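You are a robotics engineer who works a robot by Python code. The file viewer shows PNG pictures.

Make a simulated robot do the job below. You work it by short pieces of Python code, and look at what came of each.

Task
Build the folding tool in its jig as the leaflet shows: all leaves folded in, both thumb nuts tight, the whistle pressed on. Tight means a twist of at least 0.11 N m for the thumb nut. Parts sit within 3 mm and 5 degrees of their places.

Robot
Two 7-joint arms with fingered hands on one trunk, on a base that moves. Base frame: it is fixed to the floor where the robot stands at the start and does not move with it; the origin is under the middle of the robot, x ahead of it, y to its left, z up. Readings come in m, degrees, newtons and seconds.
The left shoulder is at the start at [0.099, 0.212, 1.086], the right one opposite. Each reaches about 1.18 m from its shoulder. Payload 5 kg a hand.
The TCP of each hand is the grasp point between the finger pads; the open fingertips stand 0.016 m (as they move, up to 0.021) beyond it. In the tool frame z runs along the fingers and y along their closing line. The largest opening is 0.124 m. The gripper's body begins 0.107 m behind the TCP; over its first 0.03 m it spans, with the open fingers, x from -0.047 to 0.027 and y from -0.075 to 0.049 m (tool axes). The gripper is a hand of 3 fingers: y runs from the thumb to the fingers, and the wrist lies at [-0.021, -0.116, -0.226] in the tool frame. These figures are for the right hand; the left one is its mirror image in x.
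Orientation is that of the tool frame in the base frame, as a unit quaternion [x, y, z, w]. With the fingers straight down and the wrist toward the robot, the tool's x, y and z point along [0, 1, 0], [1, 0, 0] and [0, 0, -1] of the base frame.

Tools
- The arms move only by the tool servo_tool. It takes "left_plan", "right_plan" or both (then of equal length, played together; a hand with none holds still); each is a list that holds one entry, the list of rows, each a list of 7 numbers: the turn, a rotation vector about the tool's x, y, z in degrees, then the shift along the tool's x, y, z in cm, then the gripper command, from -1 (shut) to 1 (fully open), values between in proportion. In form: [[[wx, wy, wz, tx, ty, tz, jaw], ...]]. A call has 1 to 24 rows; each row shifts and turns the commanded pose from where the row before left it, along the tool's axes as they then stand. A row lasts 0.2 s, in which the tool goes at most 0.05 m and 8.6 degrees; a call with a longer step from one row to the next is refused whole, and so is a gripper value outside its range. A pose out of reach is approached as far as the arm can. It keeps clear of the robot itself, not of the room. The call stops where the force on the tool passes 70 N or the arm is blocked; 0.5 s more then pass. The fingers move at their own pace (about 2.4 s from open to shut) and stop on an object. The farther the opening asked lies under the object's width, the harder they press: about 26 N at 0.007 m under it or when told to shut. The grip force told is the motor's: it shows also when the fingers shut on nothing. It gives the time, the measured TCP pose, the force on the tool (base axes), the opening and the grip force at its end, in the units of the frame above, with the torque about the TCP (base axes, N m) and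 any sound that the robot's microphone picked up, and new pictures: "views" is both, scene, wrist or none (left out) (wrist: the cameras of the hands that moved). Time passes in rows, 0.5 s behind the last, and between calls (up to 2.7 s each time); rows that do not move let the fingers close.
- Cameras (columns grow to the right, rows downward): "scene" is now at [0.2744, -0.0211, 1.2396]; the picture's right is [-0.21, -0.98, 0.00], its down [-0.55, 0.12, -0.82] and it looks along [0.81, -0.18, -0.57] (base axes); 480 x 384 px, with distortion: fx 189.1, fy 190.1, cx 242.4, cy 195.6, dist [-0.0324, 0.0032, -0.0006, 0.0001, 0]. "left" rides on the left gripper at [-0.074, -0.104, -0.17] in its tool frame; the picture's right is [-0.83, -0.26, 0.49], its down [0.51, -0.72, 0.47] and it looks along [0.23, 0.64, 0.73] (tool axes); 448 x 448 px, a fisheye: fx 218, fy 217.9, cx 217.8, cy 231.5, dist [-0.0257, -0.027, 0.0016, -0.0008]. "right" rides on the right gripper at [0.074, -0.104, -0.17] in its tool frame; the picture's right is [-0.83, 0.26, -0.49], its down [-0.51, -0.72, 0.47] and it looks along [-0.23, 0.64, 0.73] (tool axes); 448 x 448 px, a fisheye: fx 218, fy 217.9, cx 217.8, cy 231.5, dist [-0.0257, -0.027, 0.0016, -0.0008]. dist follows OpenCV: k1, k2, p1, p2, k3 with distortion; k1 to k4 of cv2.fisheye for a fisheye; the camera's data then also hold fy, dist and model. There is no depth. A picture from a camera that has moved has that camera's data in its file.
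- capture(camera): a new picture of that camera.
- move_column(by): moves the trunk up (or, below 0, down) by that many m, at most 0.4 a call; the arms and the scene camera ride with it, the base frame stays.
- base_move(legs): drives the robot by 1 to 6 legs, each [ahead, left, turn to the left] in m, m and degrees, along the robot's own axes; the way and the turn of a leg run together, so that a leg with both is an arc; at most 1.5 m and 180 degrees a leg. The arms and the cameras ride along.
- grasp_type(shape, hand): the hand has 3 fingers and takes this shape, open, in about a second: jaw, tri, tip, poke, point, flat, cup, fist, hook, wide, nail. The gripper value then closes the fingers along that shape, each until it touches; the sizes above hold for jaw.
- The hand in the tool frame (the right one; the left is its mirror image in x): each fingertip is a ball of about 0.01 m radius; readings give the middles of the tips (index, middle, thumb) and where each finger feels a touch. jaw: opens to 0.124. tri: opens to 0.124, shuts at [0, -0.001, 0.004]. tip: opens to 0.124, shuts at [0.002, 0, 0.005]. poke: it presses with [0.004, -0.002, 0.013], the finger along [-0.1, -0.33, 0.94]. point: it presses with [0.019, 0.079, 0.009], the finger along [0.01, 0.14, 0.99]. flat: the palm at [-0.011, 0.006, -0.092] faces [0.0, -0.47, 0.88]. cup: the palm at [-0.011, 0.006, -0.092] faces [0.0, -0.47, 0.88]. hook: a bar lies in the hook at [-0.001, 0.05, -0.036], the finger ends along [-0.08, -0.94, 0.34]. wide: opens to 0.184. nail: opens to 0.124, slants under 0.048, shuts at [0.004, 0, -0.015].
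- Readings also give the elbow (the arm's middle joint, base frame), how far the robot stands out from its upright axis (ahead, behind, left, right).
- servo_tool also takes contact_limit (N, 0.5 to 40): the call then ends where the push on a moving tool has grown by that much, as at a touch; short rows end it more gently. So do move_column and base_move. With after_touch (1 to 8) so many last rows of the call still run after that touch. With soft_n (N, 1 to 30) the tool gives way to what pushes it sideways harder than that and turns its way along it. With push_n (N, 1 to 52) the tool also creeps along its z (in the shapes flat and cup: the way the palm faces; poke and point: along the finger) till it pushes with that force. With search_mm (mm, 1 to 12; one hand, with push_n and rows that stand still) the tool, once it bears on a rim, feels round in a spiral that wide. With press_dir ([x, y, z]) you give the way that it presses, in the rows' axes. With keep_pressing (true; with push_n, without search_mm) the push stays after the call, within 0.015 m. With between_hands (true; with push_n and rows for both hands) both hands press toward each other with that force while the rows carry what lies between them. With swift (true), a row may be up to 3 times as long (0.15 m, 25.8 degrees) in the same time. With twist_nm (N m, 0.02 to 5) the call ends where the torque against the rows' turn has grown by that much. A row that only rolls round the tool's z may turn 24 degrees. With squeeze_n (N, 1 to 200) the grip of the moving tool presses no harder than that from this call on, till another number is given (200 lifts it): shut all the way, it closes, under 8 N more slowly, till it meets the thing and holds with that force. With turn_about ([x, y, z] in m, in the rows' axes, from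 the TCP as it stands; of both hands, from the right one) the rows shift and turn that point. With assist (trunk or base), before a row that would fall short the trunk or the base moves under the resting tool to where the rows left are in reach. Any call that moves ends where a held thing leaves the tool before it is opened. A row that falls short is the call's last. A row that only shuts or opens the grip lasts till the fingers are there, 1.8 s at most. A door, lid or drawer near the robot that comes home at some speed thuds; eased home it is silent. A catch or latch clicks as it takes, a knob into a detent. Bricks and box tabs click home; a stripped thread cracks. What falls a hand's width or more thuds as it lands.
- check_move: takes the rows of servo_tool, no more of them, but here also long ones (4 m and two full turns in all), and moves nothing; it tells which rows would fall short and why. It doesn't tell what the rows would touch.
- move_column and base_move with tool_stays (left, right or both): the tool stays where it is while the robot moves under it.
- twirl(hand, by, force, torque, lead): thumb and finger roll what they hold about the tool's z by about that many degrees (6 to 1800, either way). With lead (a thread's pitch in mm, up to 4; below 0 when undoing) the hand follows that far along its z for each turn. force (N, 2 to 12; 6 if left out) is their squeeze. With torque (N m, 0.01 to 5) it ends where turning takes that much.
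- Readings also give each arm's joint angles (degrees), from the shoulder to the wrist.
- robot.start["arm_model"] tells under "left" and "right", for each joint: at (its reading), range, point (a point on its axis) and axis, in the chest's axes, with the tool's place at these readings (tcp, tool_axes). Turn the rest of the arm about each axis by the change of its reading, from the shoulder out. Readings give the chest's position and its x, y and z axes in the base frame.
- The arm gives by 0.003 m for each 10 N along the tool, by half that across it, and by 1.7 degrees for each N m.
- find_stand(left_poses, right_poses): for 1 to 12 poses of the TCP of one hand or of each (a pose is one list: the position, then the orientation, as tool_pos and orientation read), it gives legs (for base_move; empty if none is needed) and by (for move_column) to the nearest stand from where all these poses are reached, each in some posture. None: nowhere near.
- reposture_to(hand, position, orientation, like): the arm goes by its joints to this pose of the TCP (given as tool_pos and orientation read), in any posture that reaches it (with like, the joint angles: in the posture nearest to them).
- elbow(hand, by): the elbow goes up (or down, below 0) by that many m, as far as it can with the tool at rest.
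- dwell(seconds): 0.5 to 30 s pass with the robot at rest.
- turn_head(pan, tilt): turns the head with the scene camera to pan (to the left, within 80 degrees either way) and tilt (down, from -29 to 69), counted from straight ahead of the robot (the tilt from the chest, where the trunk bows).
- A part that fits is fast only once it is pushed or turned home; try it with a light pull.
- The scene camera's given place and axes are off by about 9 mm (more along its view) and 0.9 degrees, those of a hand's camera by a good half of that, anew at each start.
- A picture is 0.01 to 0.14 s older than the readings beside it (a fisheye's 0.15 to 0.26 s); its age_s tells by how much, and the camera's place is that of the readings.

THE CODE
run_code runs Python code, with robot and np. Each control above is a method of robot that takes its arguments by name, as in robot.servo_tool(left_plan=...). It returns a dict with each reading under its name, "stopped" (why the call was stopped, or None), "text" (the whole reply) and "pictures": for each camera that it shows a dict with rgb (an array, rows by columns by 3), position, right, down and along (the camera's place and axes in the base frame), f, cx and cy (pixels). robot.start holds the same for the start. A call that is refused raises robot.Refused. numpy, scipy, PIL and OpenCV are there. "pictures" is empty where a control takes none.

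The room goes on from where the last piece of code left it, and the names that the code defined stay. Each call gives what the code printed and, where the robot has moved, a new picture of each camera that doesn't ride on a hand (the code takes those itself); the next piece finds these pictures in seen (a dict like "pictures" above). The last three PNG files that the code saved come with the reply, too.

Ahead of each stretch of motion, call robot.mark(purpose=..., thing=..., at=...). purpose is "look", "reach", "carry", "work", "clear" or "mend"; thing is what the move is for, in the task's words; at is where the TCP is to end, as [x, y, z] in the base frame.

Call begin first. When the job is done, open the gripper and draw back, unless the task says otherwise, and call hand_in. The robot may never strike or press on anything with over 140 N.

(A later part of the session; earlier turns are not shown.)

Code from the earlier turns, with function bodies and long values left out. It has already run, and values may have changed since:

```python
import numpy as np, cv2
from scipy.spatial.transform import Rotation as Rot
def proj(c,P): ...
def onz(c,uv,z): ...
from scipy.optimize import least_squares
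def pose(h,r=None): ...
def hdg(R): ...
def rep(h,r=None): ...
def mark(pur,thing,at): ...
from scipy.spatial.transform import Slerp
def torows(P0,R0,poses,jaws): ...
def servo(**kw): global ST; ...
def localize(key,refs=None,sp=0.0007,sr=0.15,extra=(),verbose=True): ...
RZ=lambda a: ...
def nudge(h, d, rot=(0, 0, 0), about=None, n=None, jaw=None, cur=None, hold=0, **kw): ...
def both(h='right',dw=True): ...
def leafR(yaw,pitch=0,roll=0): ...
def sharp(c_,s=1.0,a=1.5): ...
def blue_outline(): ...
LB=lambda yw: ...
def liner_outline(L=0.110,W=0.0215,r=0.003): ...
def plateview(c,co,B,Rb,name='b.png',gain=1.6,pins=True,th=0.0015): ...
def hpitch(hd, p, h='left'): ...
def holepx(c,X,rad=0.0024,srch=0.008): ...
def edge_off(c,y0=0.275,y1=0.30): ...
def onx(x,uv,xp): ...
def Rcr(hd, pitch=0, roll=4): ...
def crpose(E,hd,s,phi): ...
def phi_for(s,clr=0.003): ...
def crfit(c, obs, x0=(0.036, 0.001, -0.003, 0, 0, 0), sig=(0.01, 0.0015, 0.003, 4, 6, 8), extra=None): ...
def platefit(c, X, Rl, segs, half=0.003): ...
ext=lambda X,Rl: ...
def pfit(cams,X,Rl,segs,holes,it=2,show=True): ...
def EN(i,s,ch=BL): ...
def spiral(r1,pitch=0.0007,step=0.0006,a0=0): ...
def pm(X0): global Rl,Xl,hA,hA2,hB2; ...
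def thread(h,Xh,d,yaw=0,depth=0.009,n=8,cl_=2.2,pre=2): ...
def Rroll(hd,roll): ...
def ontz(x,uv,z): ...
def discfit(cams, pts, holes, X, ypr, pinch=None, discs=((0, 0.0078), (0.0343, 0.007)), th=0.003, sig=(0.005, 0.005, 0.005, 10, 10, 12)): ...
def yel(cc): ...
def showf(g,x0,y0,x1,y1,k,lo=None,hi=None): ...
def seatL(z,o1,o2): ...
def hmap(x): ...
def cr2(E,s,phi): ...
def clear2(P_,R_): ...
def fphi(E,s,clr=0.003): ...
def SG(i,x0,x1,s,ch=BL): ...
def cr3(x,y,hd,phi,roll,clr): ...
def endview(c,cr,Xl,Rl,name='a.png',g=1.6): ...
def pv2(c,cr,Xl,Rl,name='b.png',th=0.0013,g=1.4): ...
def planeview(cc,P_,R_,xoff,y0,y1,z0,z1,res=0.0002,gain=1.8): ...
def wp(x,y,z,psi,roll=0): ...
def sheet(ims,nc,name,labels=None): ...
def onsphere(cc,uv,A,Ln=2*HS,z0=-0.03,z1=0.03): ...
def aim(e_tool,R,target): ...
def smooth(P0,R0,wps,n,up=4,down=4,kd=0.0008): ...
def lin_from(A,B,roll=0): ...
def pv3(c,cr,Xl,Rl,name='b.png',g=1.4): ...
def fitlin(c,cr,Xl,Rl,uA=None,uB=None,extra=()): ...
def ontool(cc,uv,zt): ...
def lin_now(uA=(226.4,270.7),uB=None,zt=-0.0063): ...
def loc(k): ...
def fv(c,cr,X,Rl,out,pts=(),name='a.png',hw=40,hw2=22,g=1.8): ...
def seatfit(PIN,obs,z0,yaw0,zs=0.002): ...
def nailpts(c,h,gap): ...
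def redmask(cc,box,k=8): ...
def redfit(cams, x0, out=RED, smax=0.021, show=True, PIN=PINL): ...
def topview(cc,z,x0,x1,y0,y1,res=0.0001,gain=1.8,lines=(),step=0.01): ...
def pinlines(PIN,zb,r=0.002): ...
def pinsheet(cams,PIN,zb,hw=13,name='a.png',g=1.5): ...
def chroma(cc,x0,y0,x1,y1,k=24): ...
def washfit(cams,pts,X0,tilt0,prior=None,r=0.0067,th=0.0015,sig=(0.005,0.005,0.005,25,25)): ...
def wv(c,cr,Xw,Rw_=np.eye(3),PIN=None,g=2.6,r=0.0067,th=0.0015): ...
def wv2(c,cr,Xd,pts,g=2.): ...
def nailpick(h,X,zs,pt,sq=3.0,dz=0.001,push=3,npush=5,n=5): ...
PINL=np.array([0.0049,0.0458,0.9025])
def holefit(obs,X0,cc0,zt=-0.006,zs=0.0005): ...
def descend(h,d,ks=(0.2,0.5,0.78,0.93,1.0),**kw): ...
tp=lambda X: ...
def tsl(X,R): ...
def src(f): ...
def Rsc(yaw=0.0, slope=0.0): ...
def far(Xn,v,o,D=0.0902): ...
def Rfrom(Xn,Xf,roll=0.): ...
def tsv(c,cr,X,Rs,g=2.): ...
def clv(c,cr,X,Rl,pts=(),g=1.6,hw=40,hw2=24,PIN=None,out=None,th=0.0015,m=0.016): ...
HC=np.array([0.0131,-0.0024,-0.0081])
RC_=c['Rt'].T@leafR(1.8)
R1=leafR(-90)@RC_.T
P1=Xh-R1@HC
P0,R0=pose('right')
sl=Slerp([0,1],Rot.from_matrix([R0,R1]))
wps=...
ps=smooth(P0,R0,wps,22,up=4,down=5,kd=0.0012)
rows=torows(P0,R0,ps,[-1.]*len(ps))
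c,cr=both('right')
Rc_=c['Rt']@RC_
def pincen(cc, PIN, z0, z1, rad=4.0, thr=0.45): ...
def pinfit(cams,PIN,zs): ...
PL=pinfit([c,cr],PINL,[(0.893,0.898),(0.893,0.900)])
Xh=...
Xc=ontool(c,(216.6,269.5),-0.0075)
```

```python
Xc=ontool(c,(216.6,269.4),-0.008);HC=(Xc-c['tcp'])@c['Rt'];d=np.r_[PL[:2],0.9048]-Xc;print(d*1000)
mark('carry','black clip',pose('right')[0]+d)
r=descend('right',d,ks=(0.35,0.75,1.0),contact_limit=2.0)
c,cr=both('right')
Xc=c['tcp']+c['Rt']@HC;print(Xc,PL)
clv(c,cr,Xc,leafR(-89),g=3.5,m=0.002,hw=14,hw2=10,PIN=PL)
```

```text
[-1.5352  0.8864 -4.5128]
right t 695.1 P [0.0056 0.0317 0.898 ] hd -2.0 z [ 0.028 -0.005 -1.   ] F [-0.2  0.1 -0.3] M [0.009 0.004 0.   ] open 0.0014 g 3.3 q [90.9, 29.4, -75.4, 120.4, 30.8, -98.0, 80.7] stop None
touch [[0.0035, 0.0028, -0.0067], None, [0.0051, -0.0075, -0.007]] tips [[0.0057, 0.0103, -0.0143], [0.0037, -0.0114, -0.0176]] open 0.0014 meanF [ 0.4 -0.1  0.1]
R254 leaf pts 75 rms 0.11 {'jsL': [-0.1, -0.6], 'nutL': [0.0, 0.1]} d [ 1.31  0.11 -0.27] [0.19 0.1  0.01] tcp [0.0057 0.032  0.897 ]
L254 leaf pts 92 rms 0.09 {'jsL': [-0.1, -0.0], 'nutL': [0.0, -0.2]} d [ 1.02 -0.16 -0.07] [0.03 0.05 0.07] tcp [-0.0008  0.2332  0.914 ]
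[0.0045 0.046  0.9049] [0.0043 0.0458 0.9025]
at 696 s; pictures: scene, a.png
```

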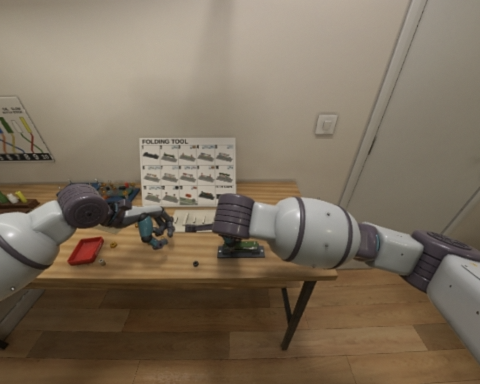

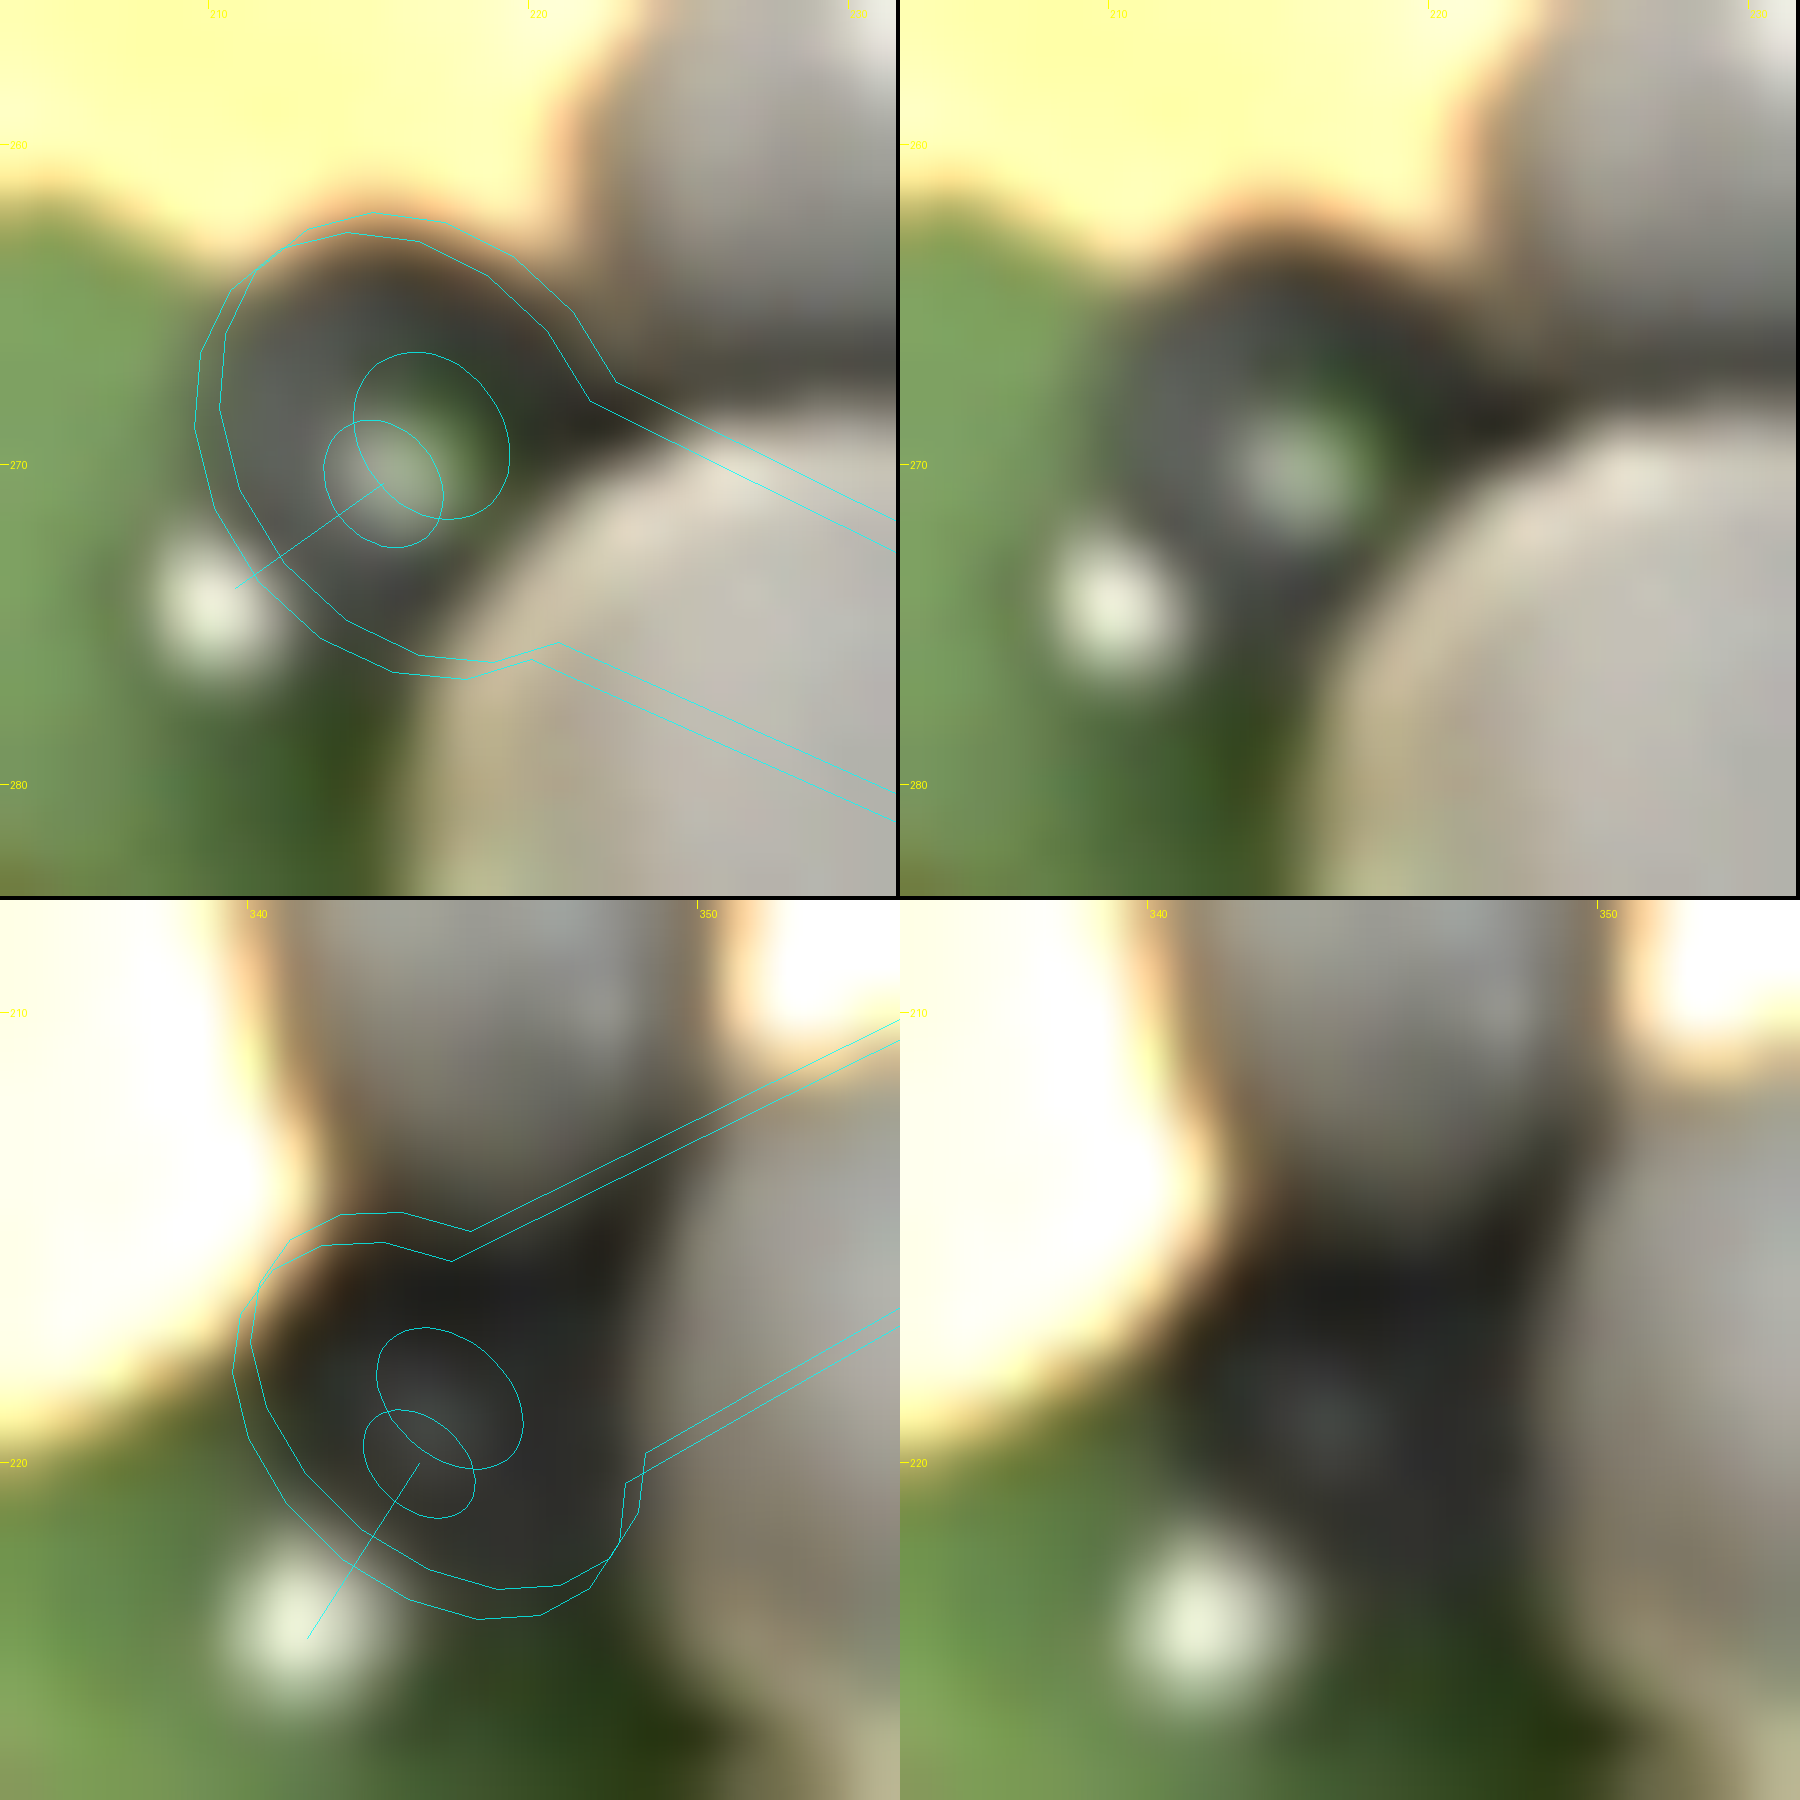

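```python
mark('carry','black clip',pose('right')[0]+[0,0,-0.0048])
r=nudge('right',[-0.0001,-0.0001,-0.0048],n=5,contact_limit=1.8)
c,cr=both('right')
Xc=c['tcp']+c['Rt']@HC;print(Xc,PL)
clv(c,cr,Xc,leafR(-89),g=2.6,m=0.012,hw=30,hw2=19,PIN=PL)
```

```text
right t 696.8 P [0.0056 0.0337 0.8927] hd -2.0 z [ 0.028 -0.005 -1.   ] F [-0.1 -0.4 -0.8] M [-0.026  0.011 -0.02 ] open 0.0014 g 3.4 q [90.6, 29.4, -75.6, 120.3, 30.5, -97.8, 80.7] stop None
touch [[0.0044, 0.0035, -0.0067], None, [0.0054, -0.0063, -0.0069]] tips [[0.0057, 0.0103, -0.0143], [0.0037, -0.0114, -0.0176]] open 0.0014 meanF [ 0.2 -0.2  0.1]
R255 leaf pts 74 rms 0.1 {'jsL': [0.1, -0.5], 'nutL': [-0.1, 0.2]} d [ 1.22 -0.36  0.59] [0.18 0.09 0.07] tcp [0.0056 0.032  0.8932]
L255 leaf pts 92 rms 0.09 {'jsL': [-0.1, -0.1], 'nutL': [0.0, -0.2]} d [ 1.02 -0.15 -0.08] [0.03 0.05 0.07] tcp [-0.0008  0.2333  0.914 ]
[0.0044 0.0461 0.9011] [0.0043 0.0458 0.9025]
at 697 s; pictures: scene, a.png
```

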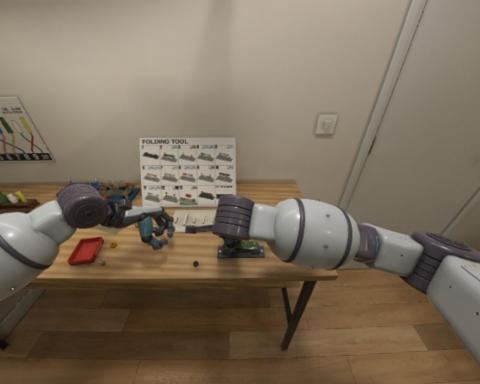

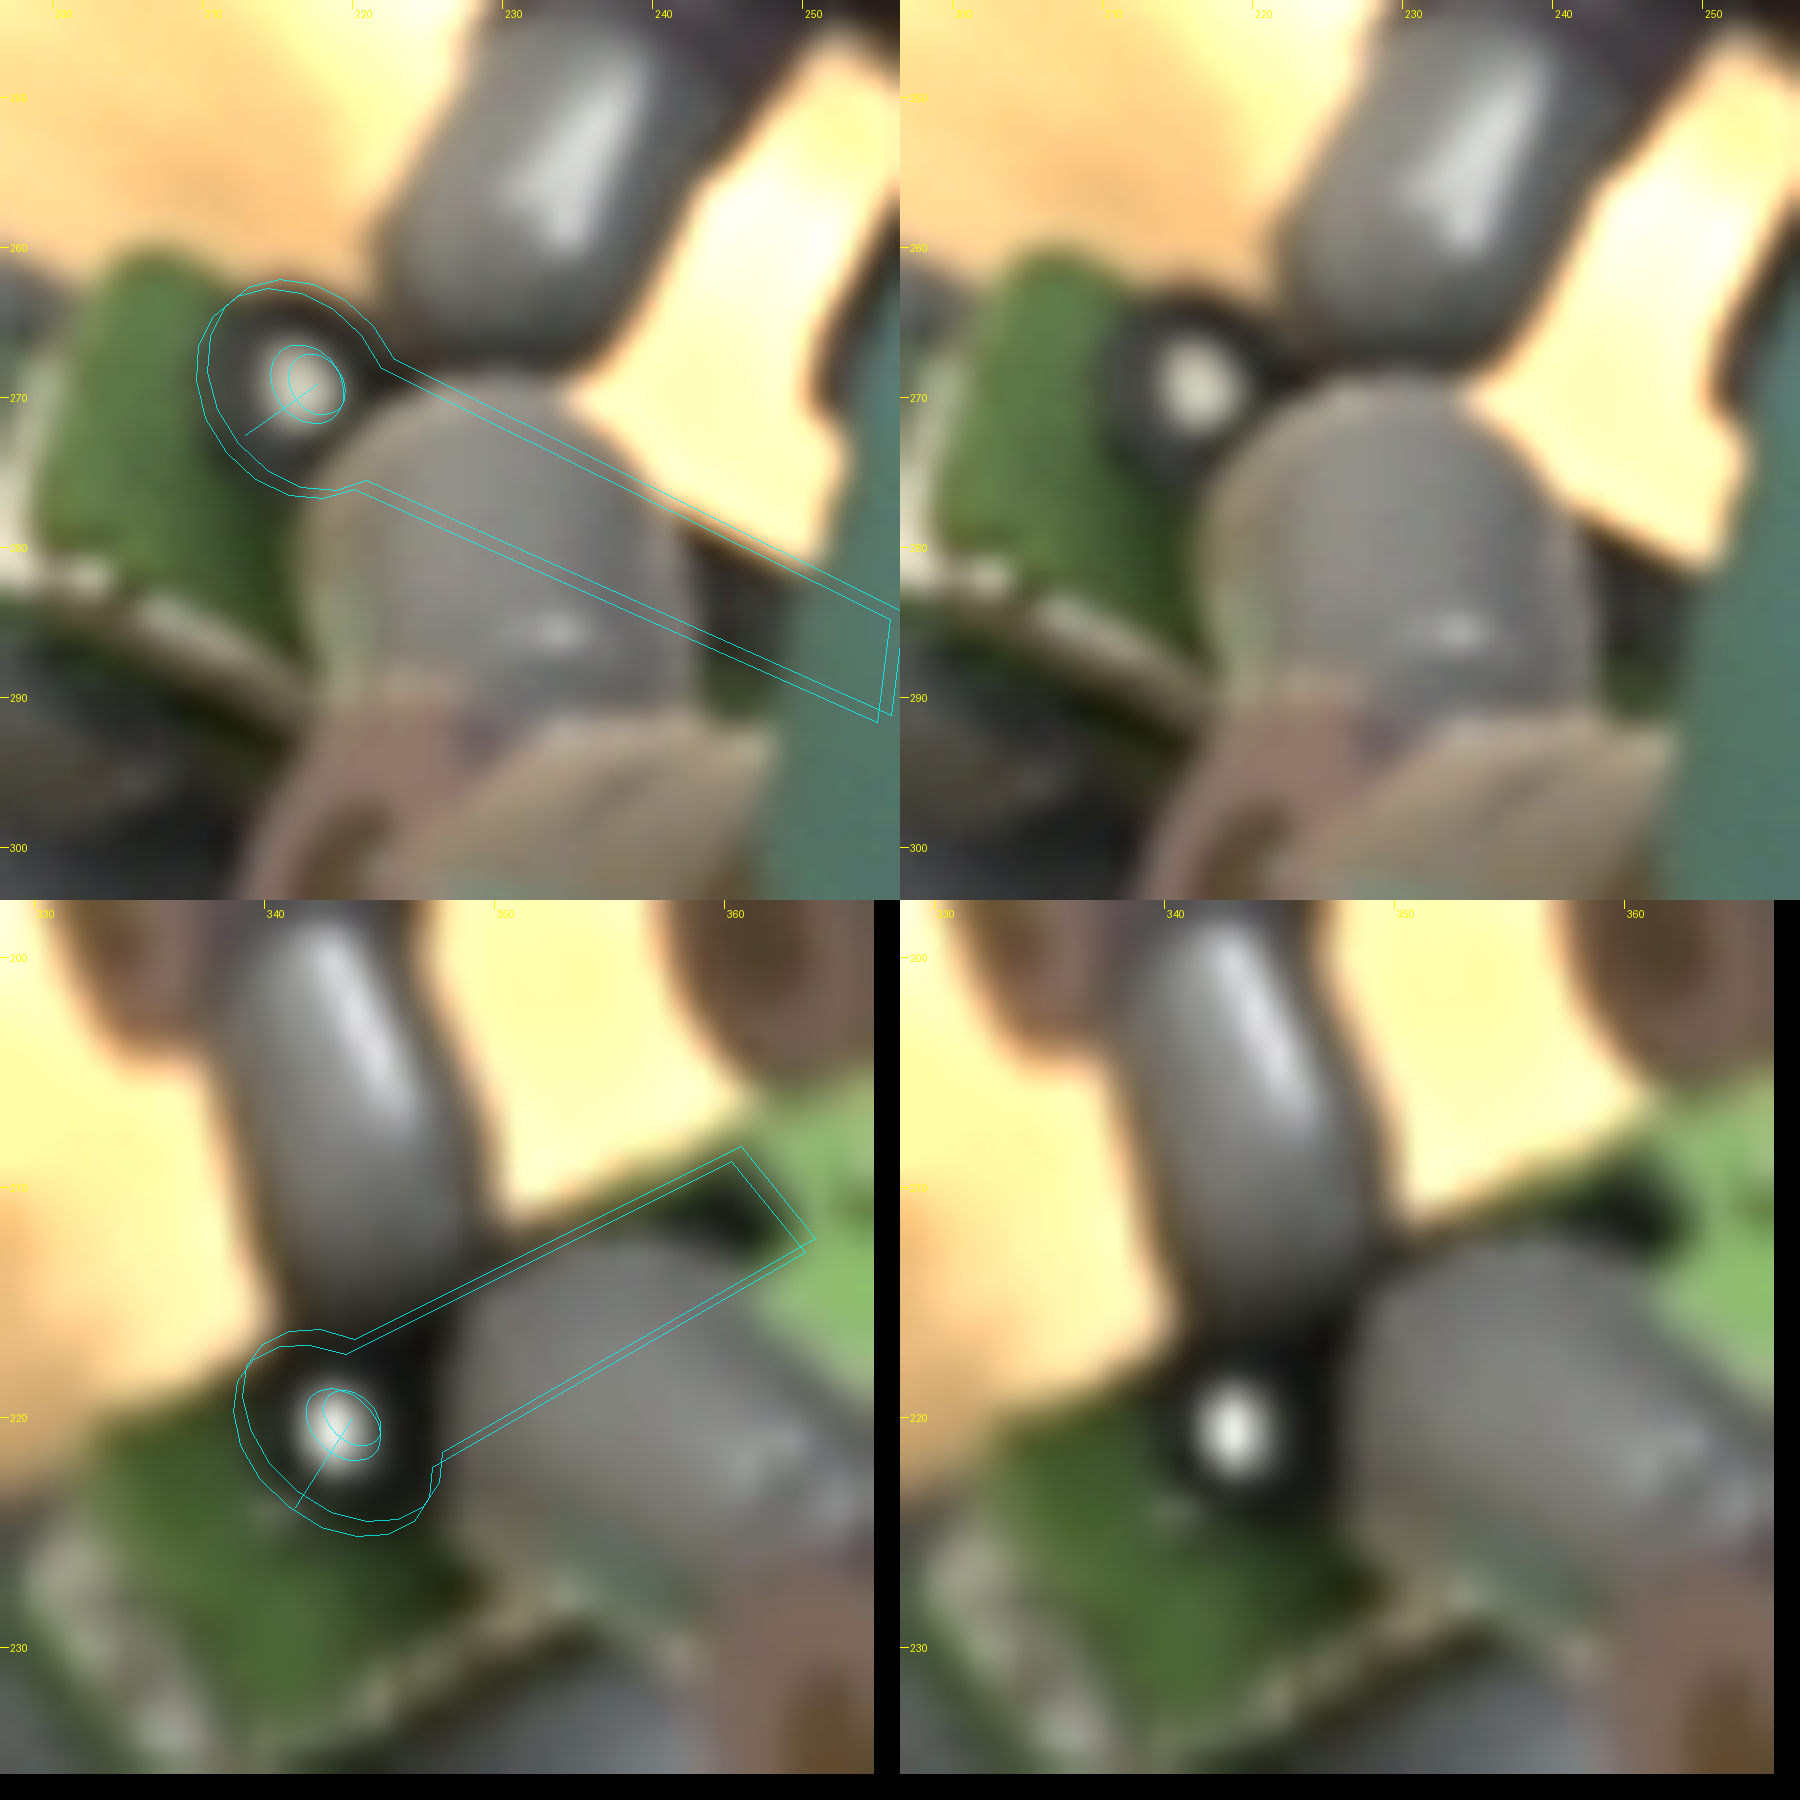

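```python
mark('carry','black clip',pose('right')[0]+[0,0,-0.0056])
r=nudge('right',[0,0,-0.0058],n=5,contact_limit=1.8)
c,cr=both('right',dw=False)
Xc=c['tcp']+c['Rt']@HC;print(Xc,PL)
clv(c,cr,Xc,leafR(-90),g=2.6,m=0.012,hw=30,hw2=19,PIN=PL)
```

```text
right t 698.9 P [0.0047 0.0323 0.8887] hd -2.0 z [ 0.028 -0.005 -1.   ] F [ 0.6 -0.4  0.6] M [ 0.004  0.045 -0.02 ] open 0.0001 g 2.8 q [90.2, 29.5, -75.8, 120.2, 30.0, -97.5, 80.8] stop stopped in row 5 (right hand): the force on the tool changed by as much as was asked; the commanded pose now lies on the row's line, as far along as the tool got
touch None tips [[0.0058, 0.0079, -0.0153], [0.0027, -0.0109, -0.0177]] open 0.0001 meanF None
R256 leaf pts 74 rms 0.1 {'jsL': [-0.0, -0.6], 'nutL': [0.0, 0.1]} d [ 1.15  0.03 -0.53] [0.15 0.18 0.06] tcp [0.0055 0.032  0.888 ]
L256 leaf pts 92 rms 0.09 {'jsL': [-0.1, -0.1], 'nutL': [0.0, -0.2]} d [ 0.94 -0.2  -0.01] [0.04 0.06 0.06] tcp [-0.0009  0.2332  0.9141]
[0.0043 0.0461 0.896 ] [0.0043 0.0458 0.9025]
at 699 s; pictures: scene, a.png
```

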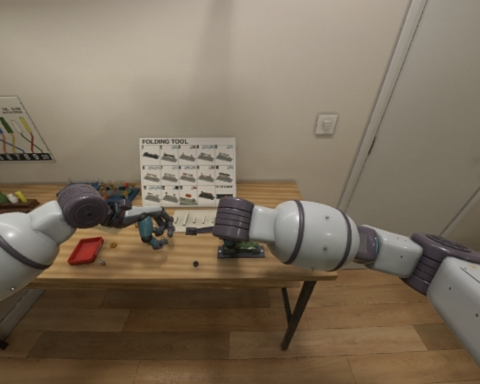

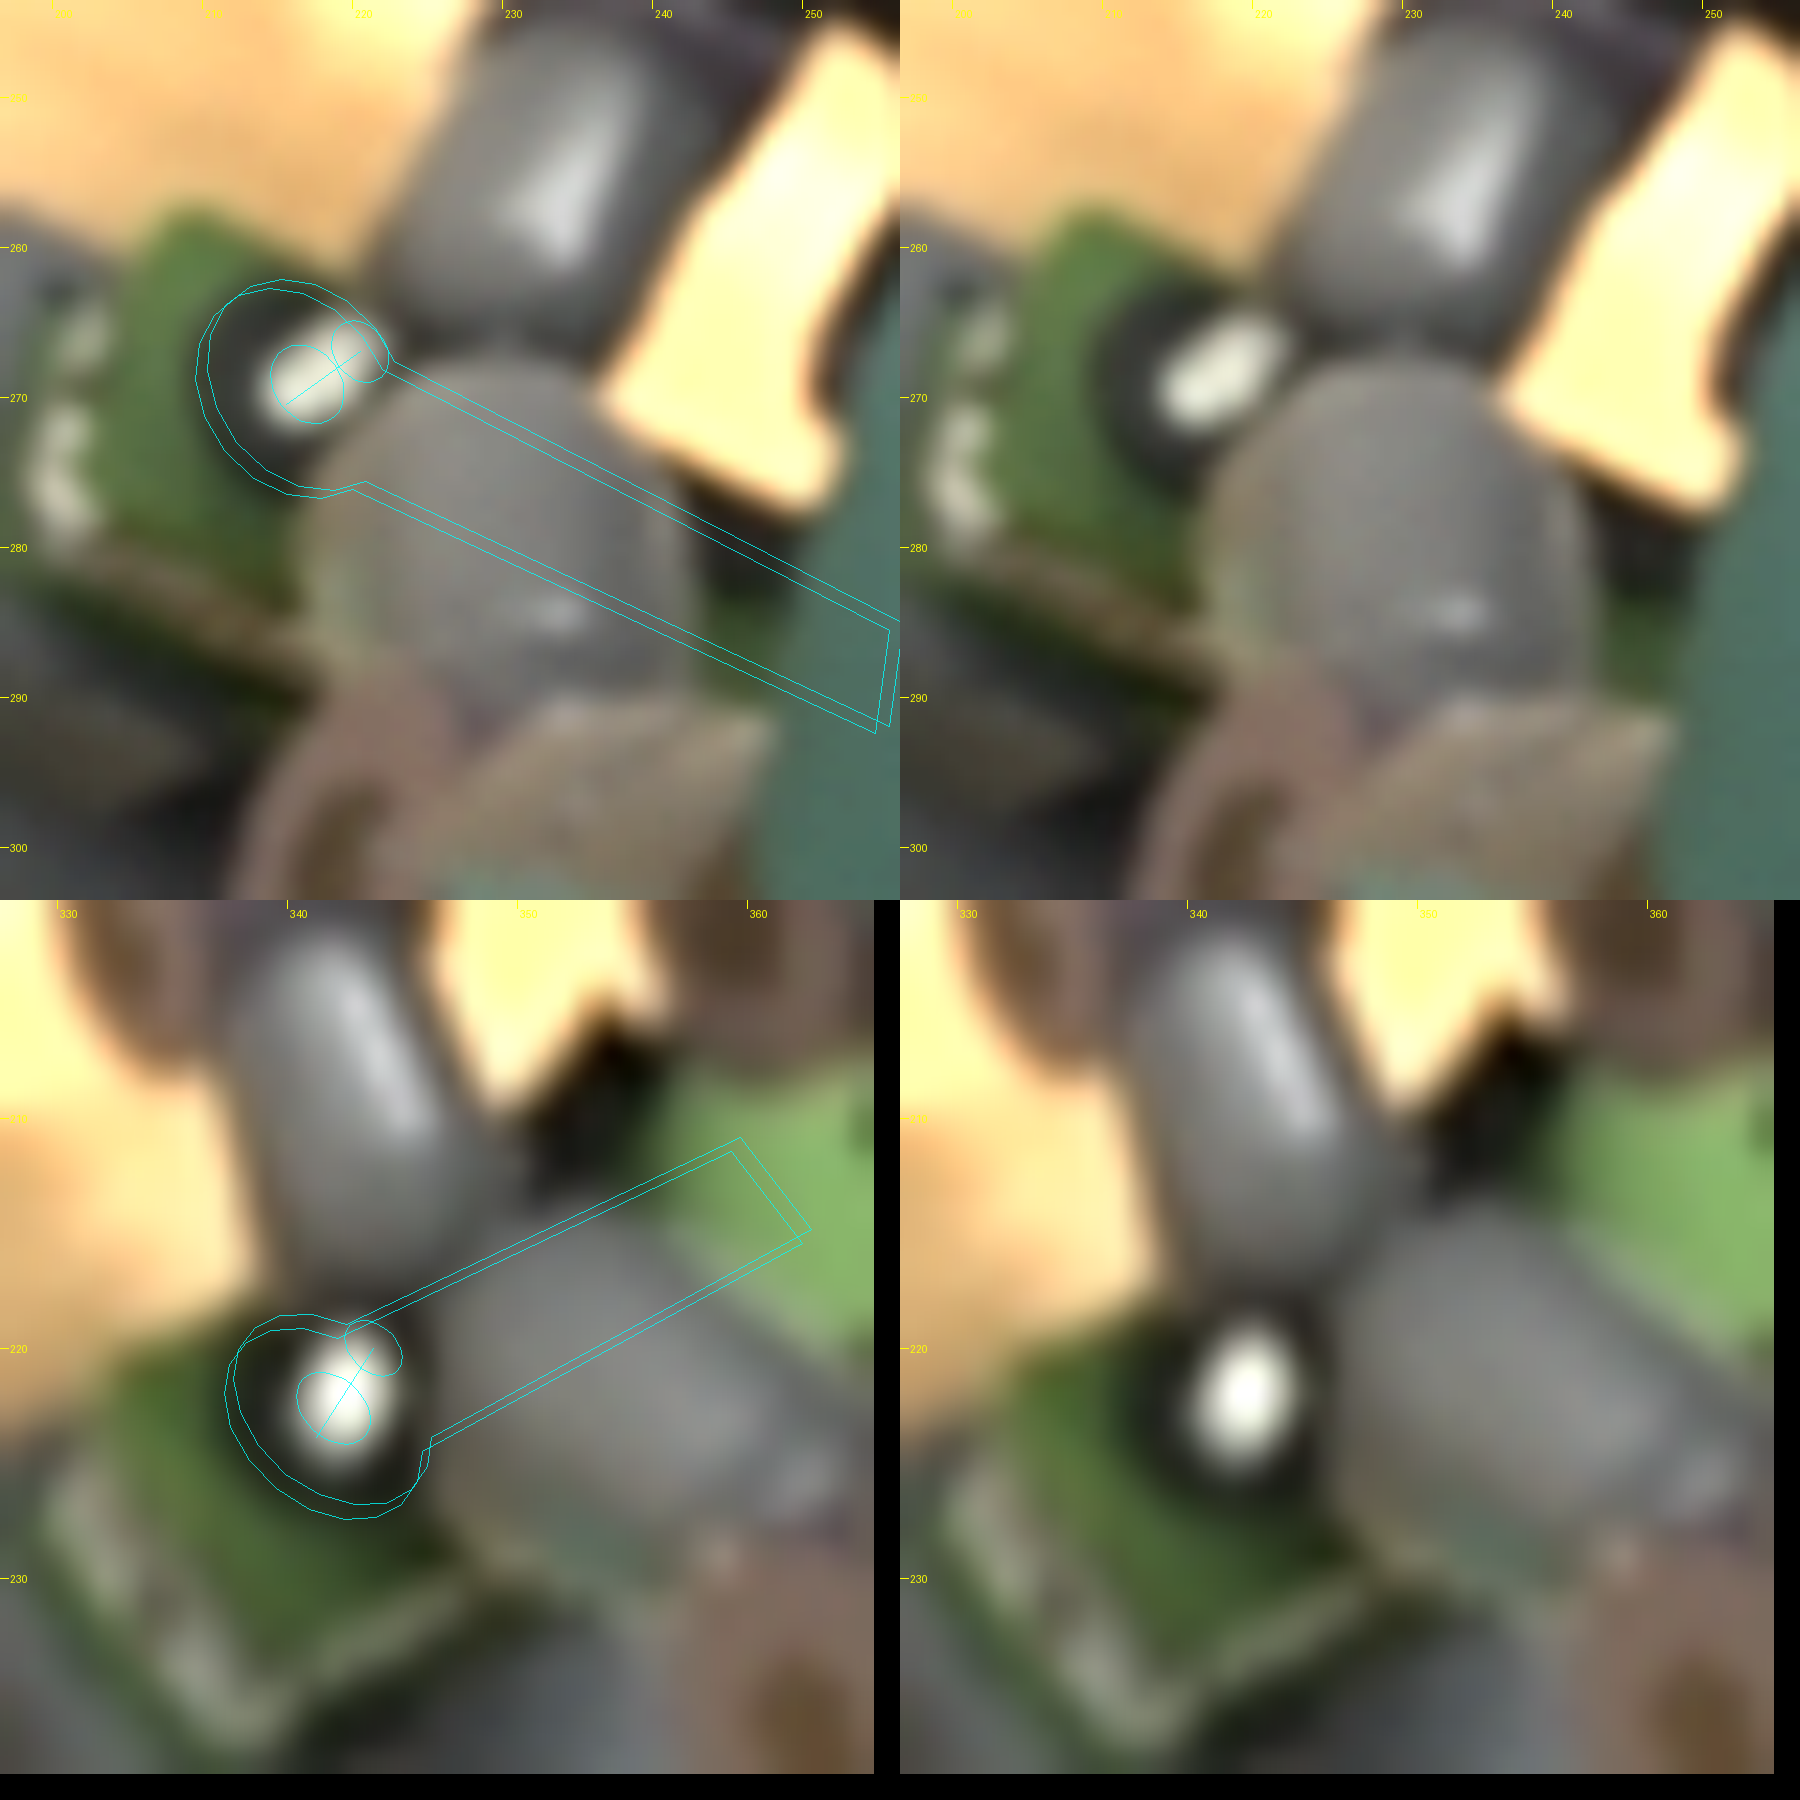

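```python
print(onz(cr,(355,207.5),0.896),onz(cr,(352.5,210.5),0.895))
clv(c,cr,np.r_[PL[:2],0.8942],leafR(-77),g=2.6,m=0.016,hw=30,hw2=19,PIN=PL)
```

```text
[0.0168 0.0022 0.896 ] [0.0146 0.0103 0.895 ]
at 699 s; pictures: a.png
```

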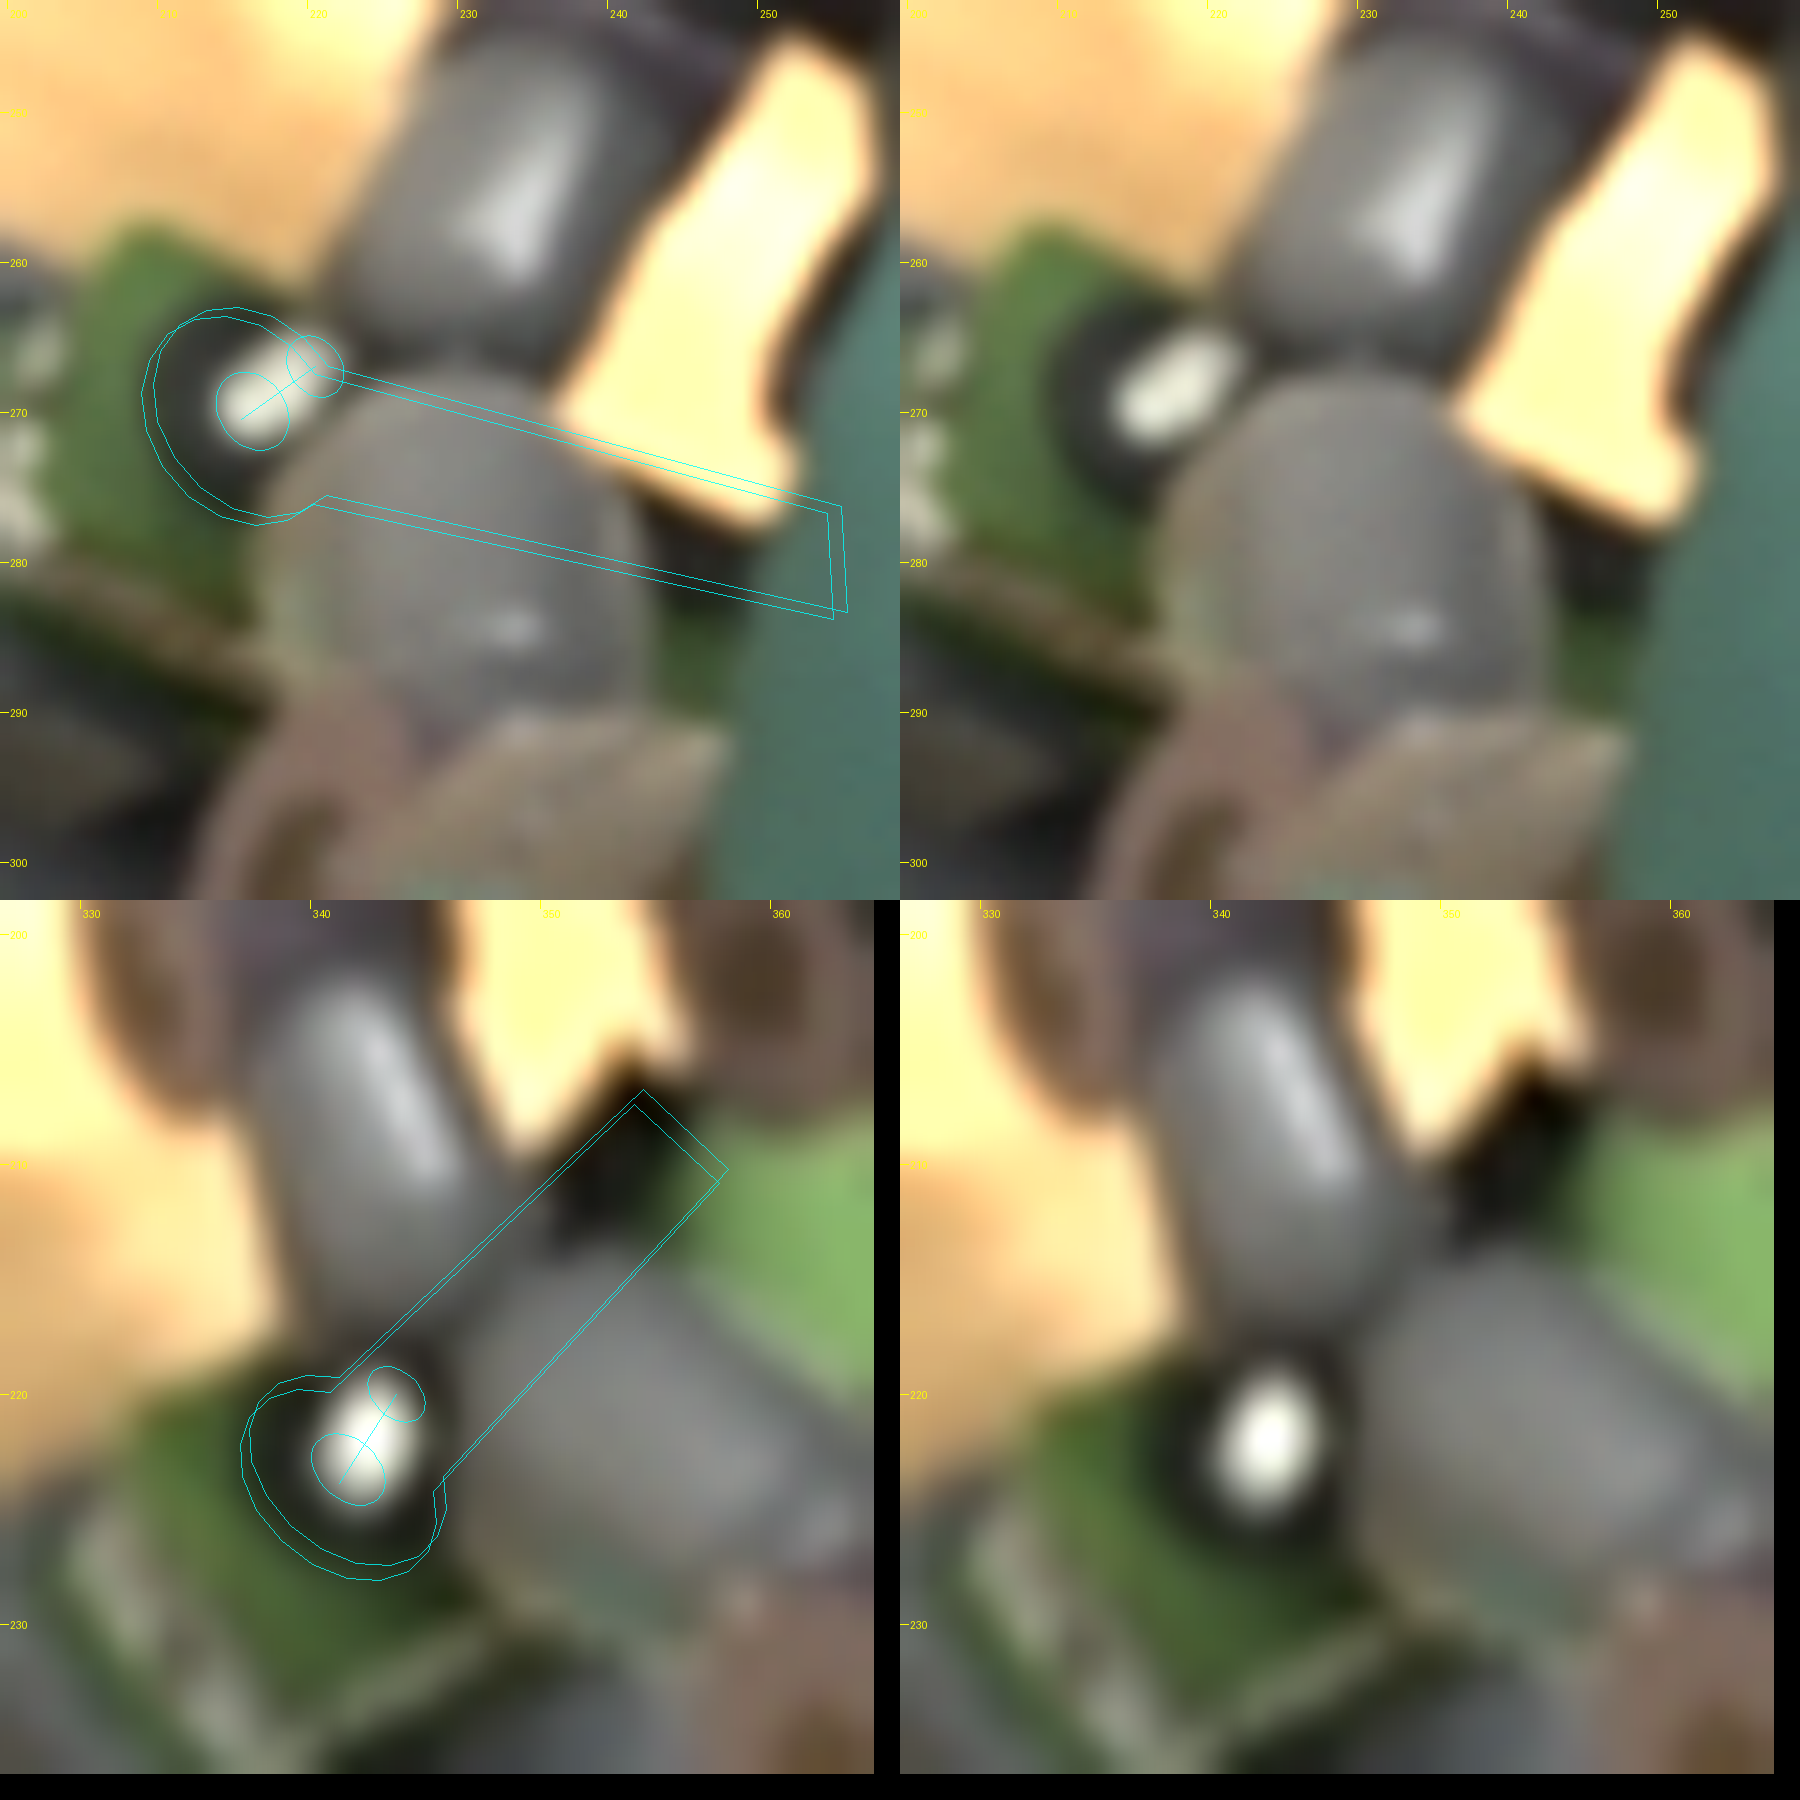

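```python
c,cr=both('right')
clv(c,cr,np.r_[PL[:2],0.8942],leafR(-77),g=2.6,m=0.016,hw=30,hw2=19,PIN=PL)
```

```text
touch None tips [[0.0061, 0.0083, -0.014], [0.0029, -0.0118, -0.0162]] open 0.0001 meanF [-0.3 -0.4  1.8]
R257 leaf pts 74 rms 0.11 {'jsL': [0.0, -0.7], 'nutL': [0.0, 0.1]} d [ 1.62 -0.43  0.29] [0.09 0.06 0.08] tcp [0.0054 0.0321 0.8887]
L257 leaf pts 92 rms 0.09 {'jsL': [-0.1, -0.1], 'nutL': [-0.0, -0.1]} d [ 1.1  -0.11 -0.01] [0.02 0.04 0.06] tcp [-0.0009  0.2332  0.9142]
at 700 s; pictures: scene, a.png
```

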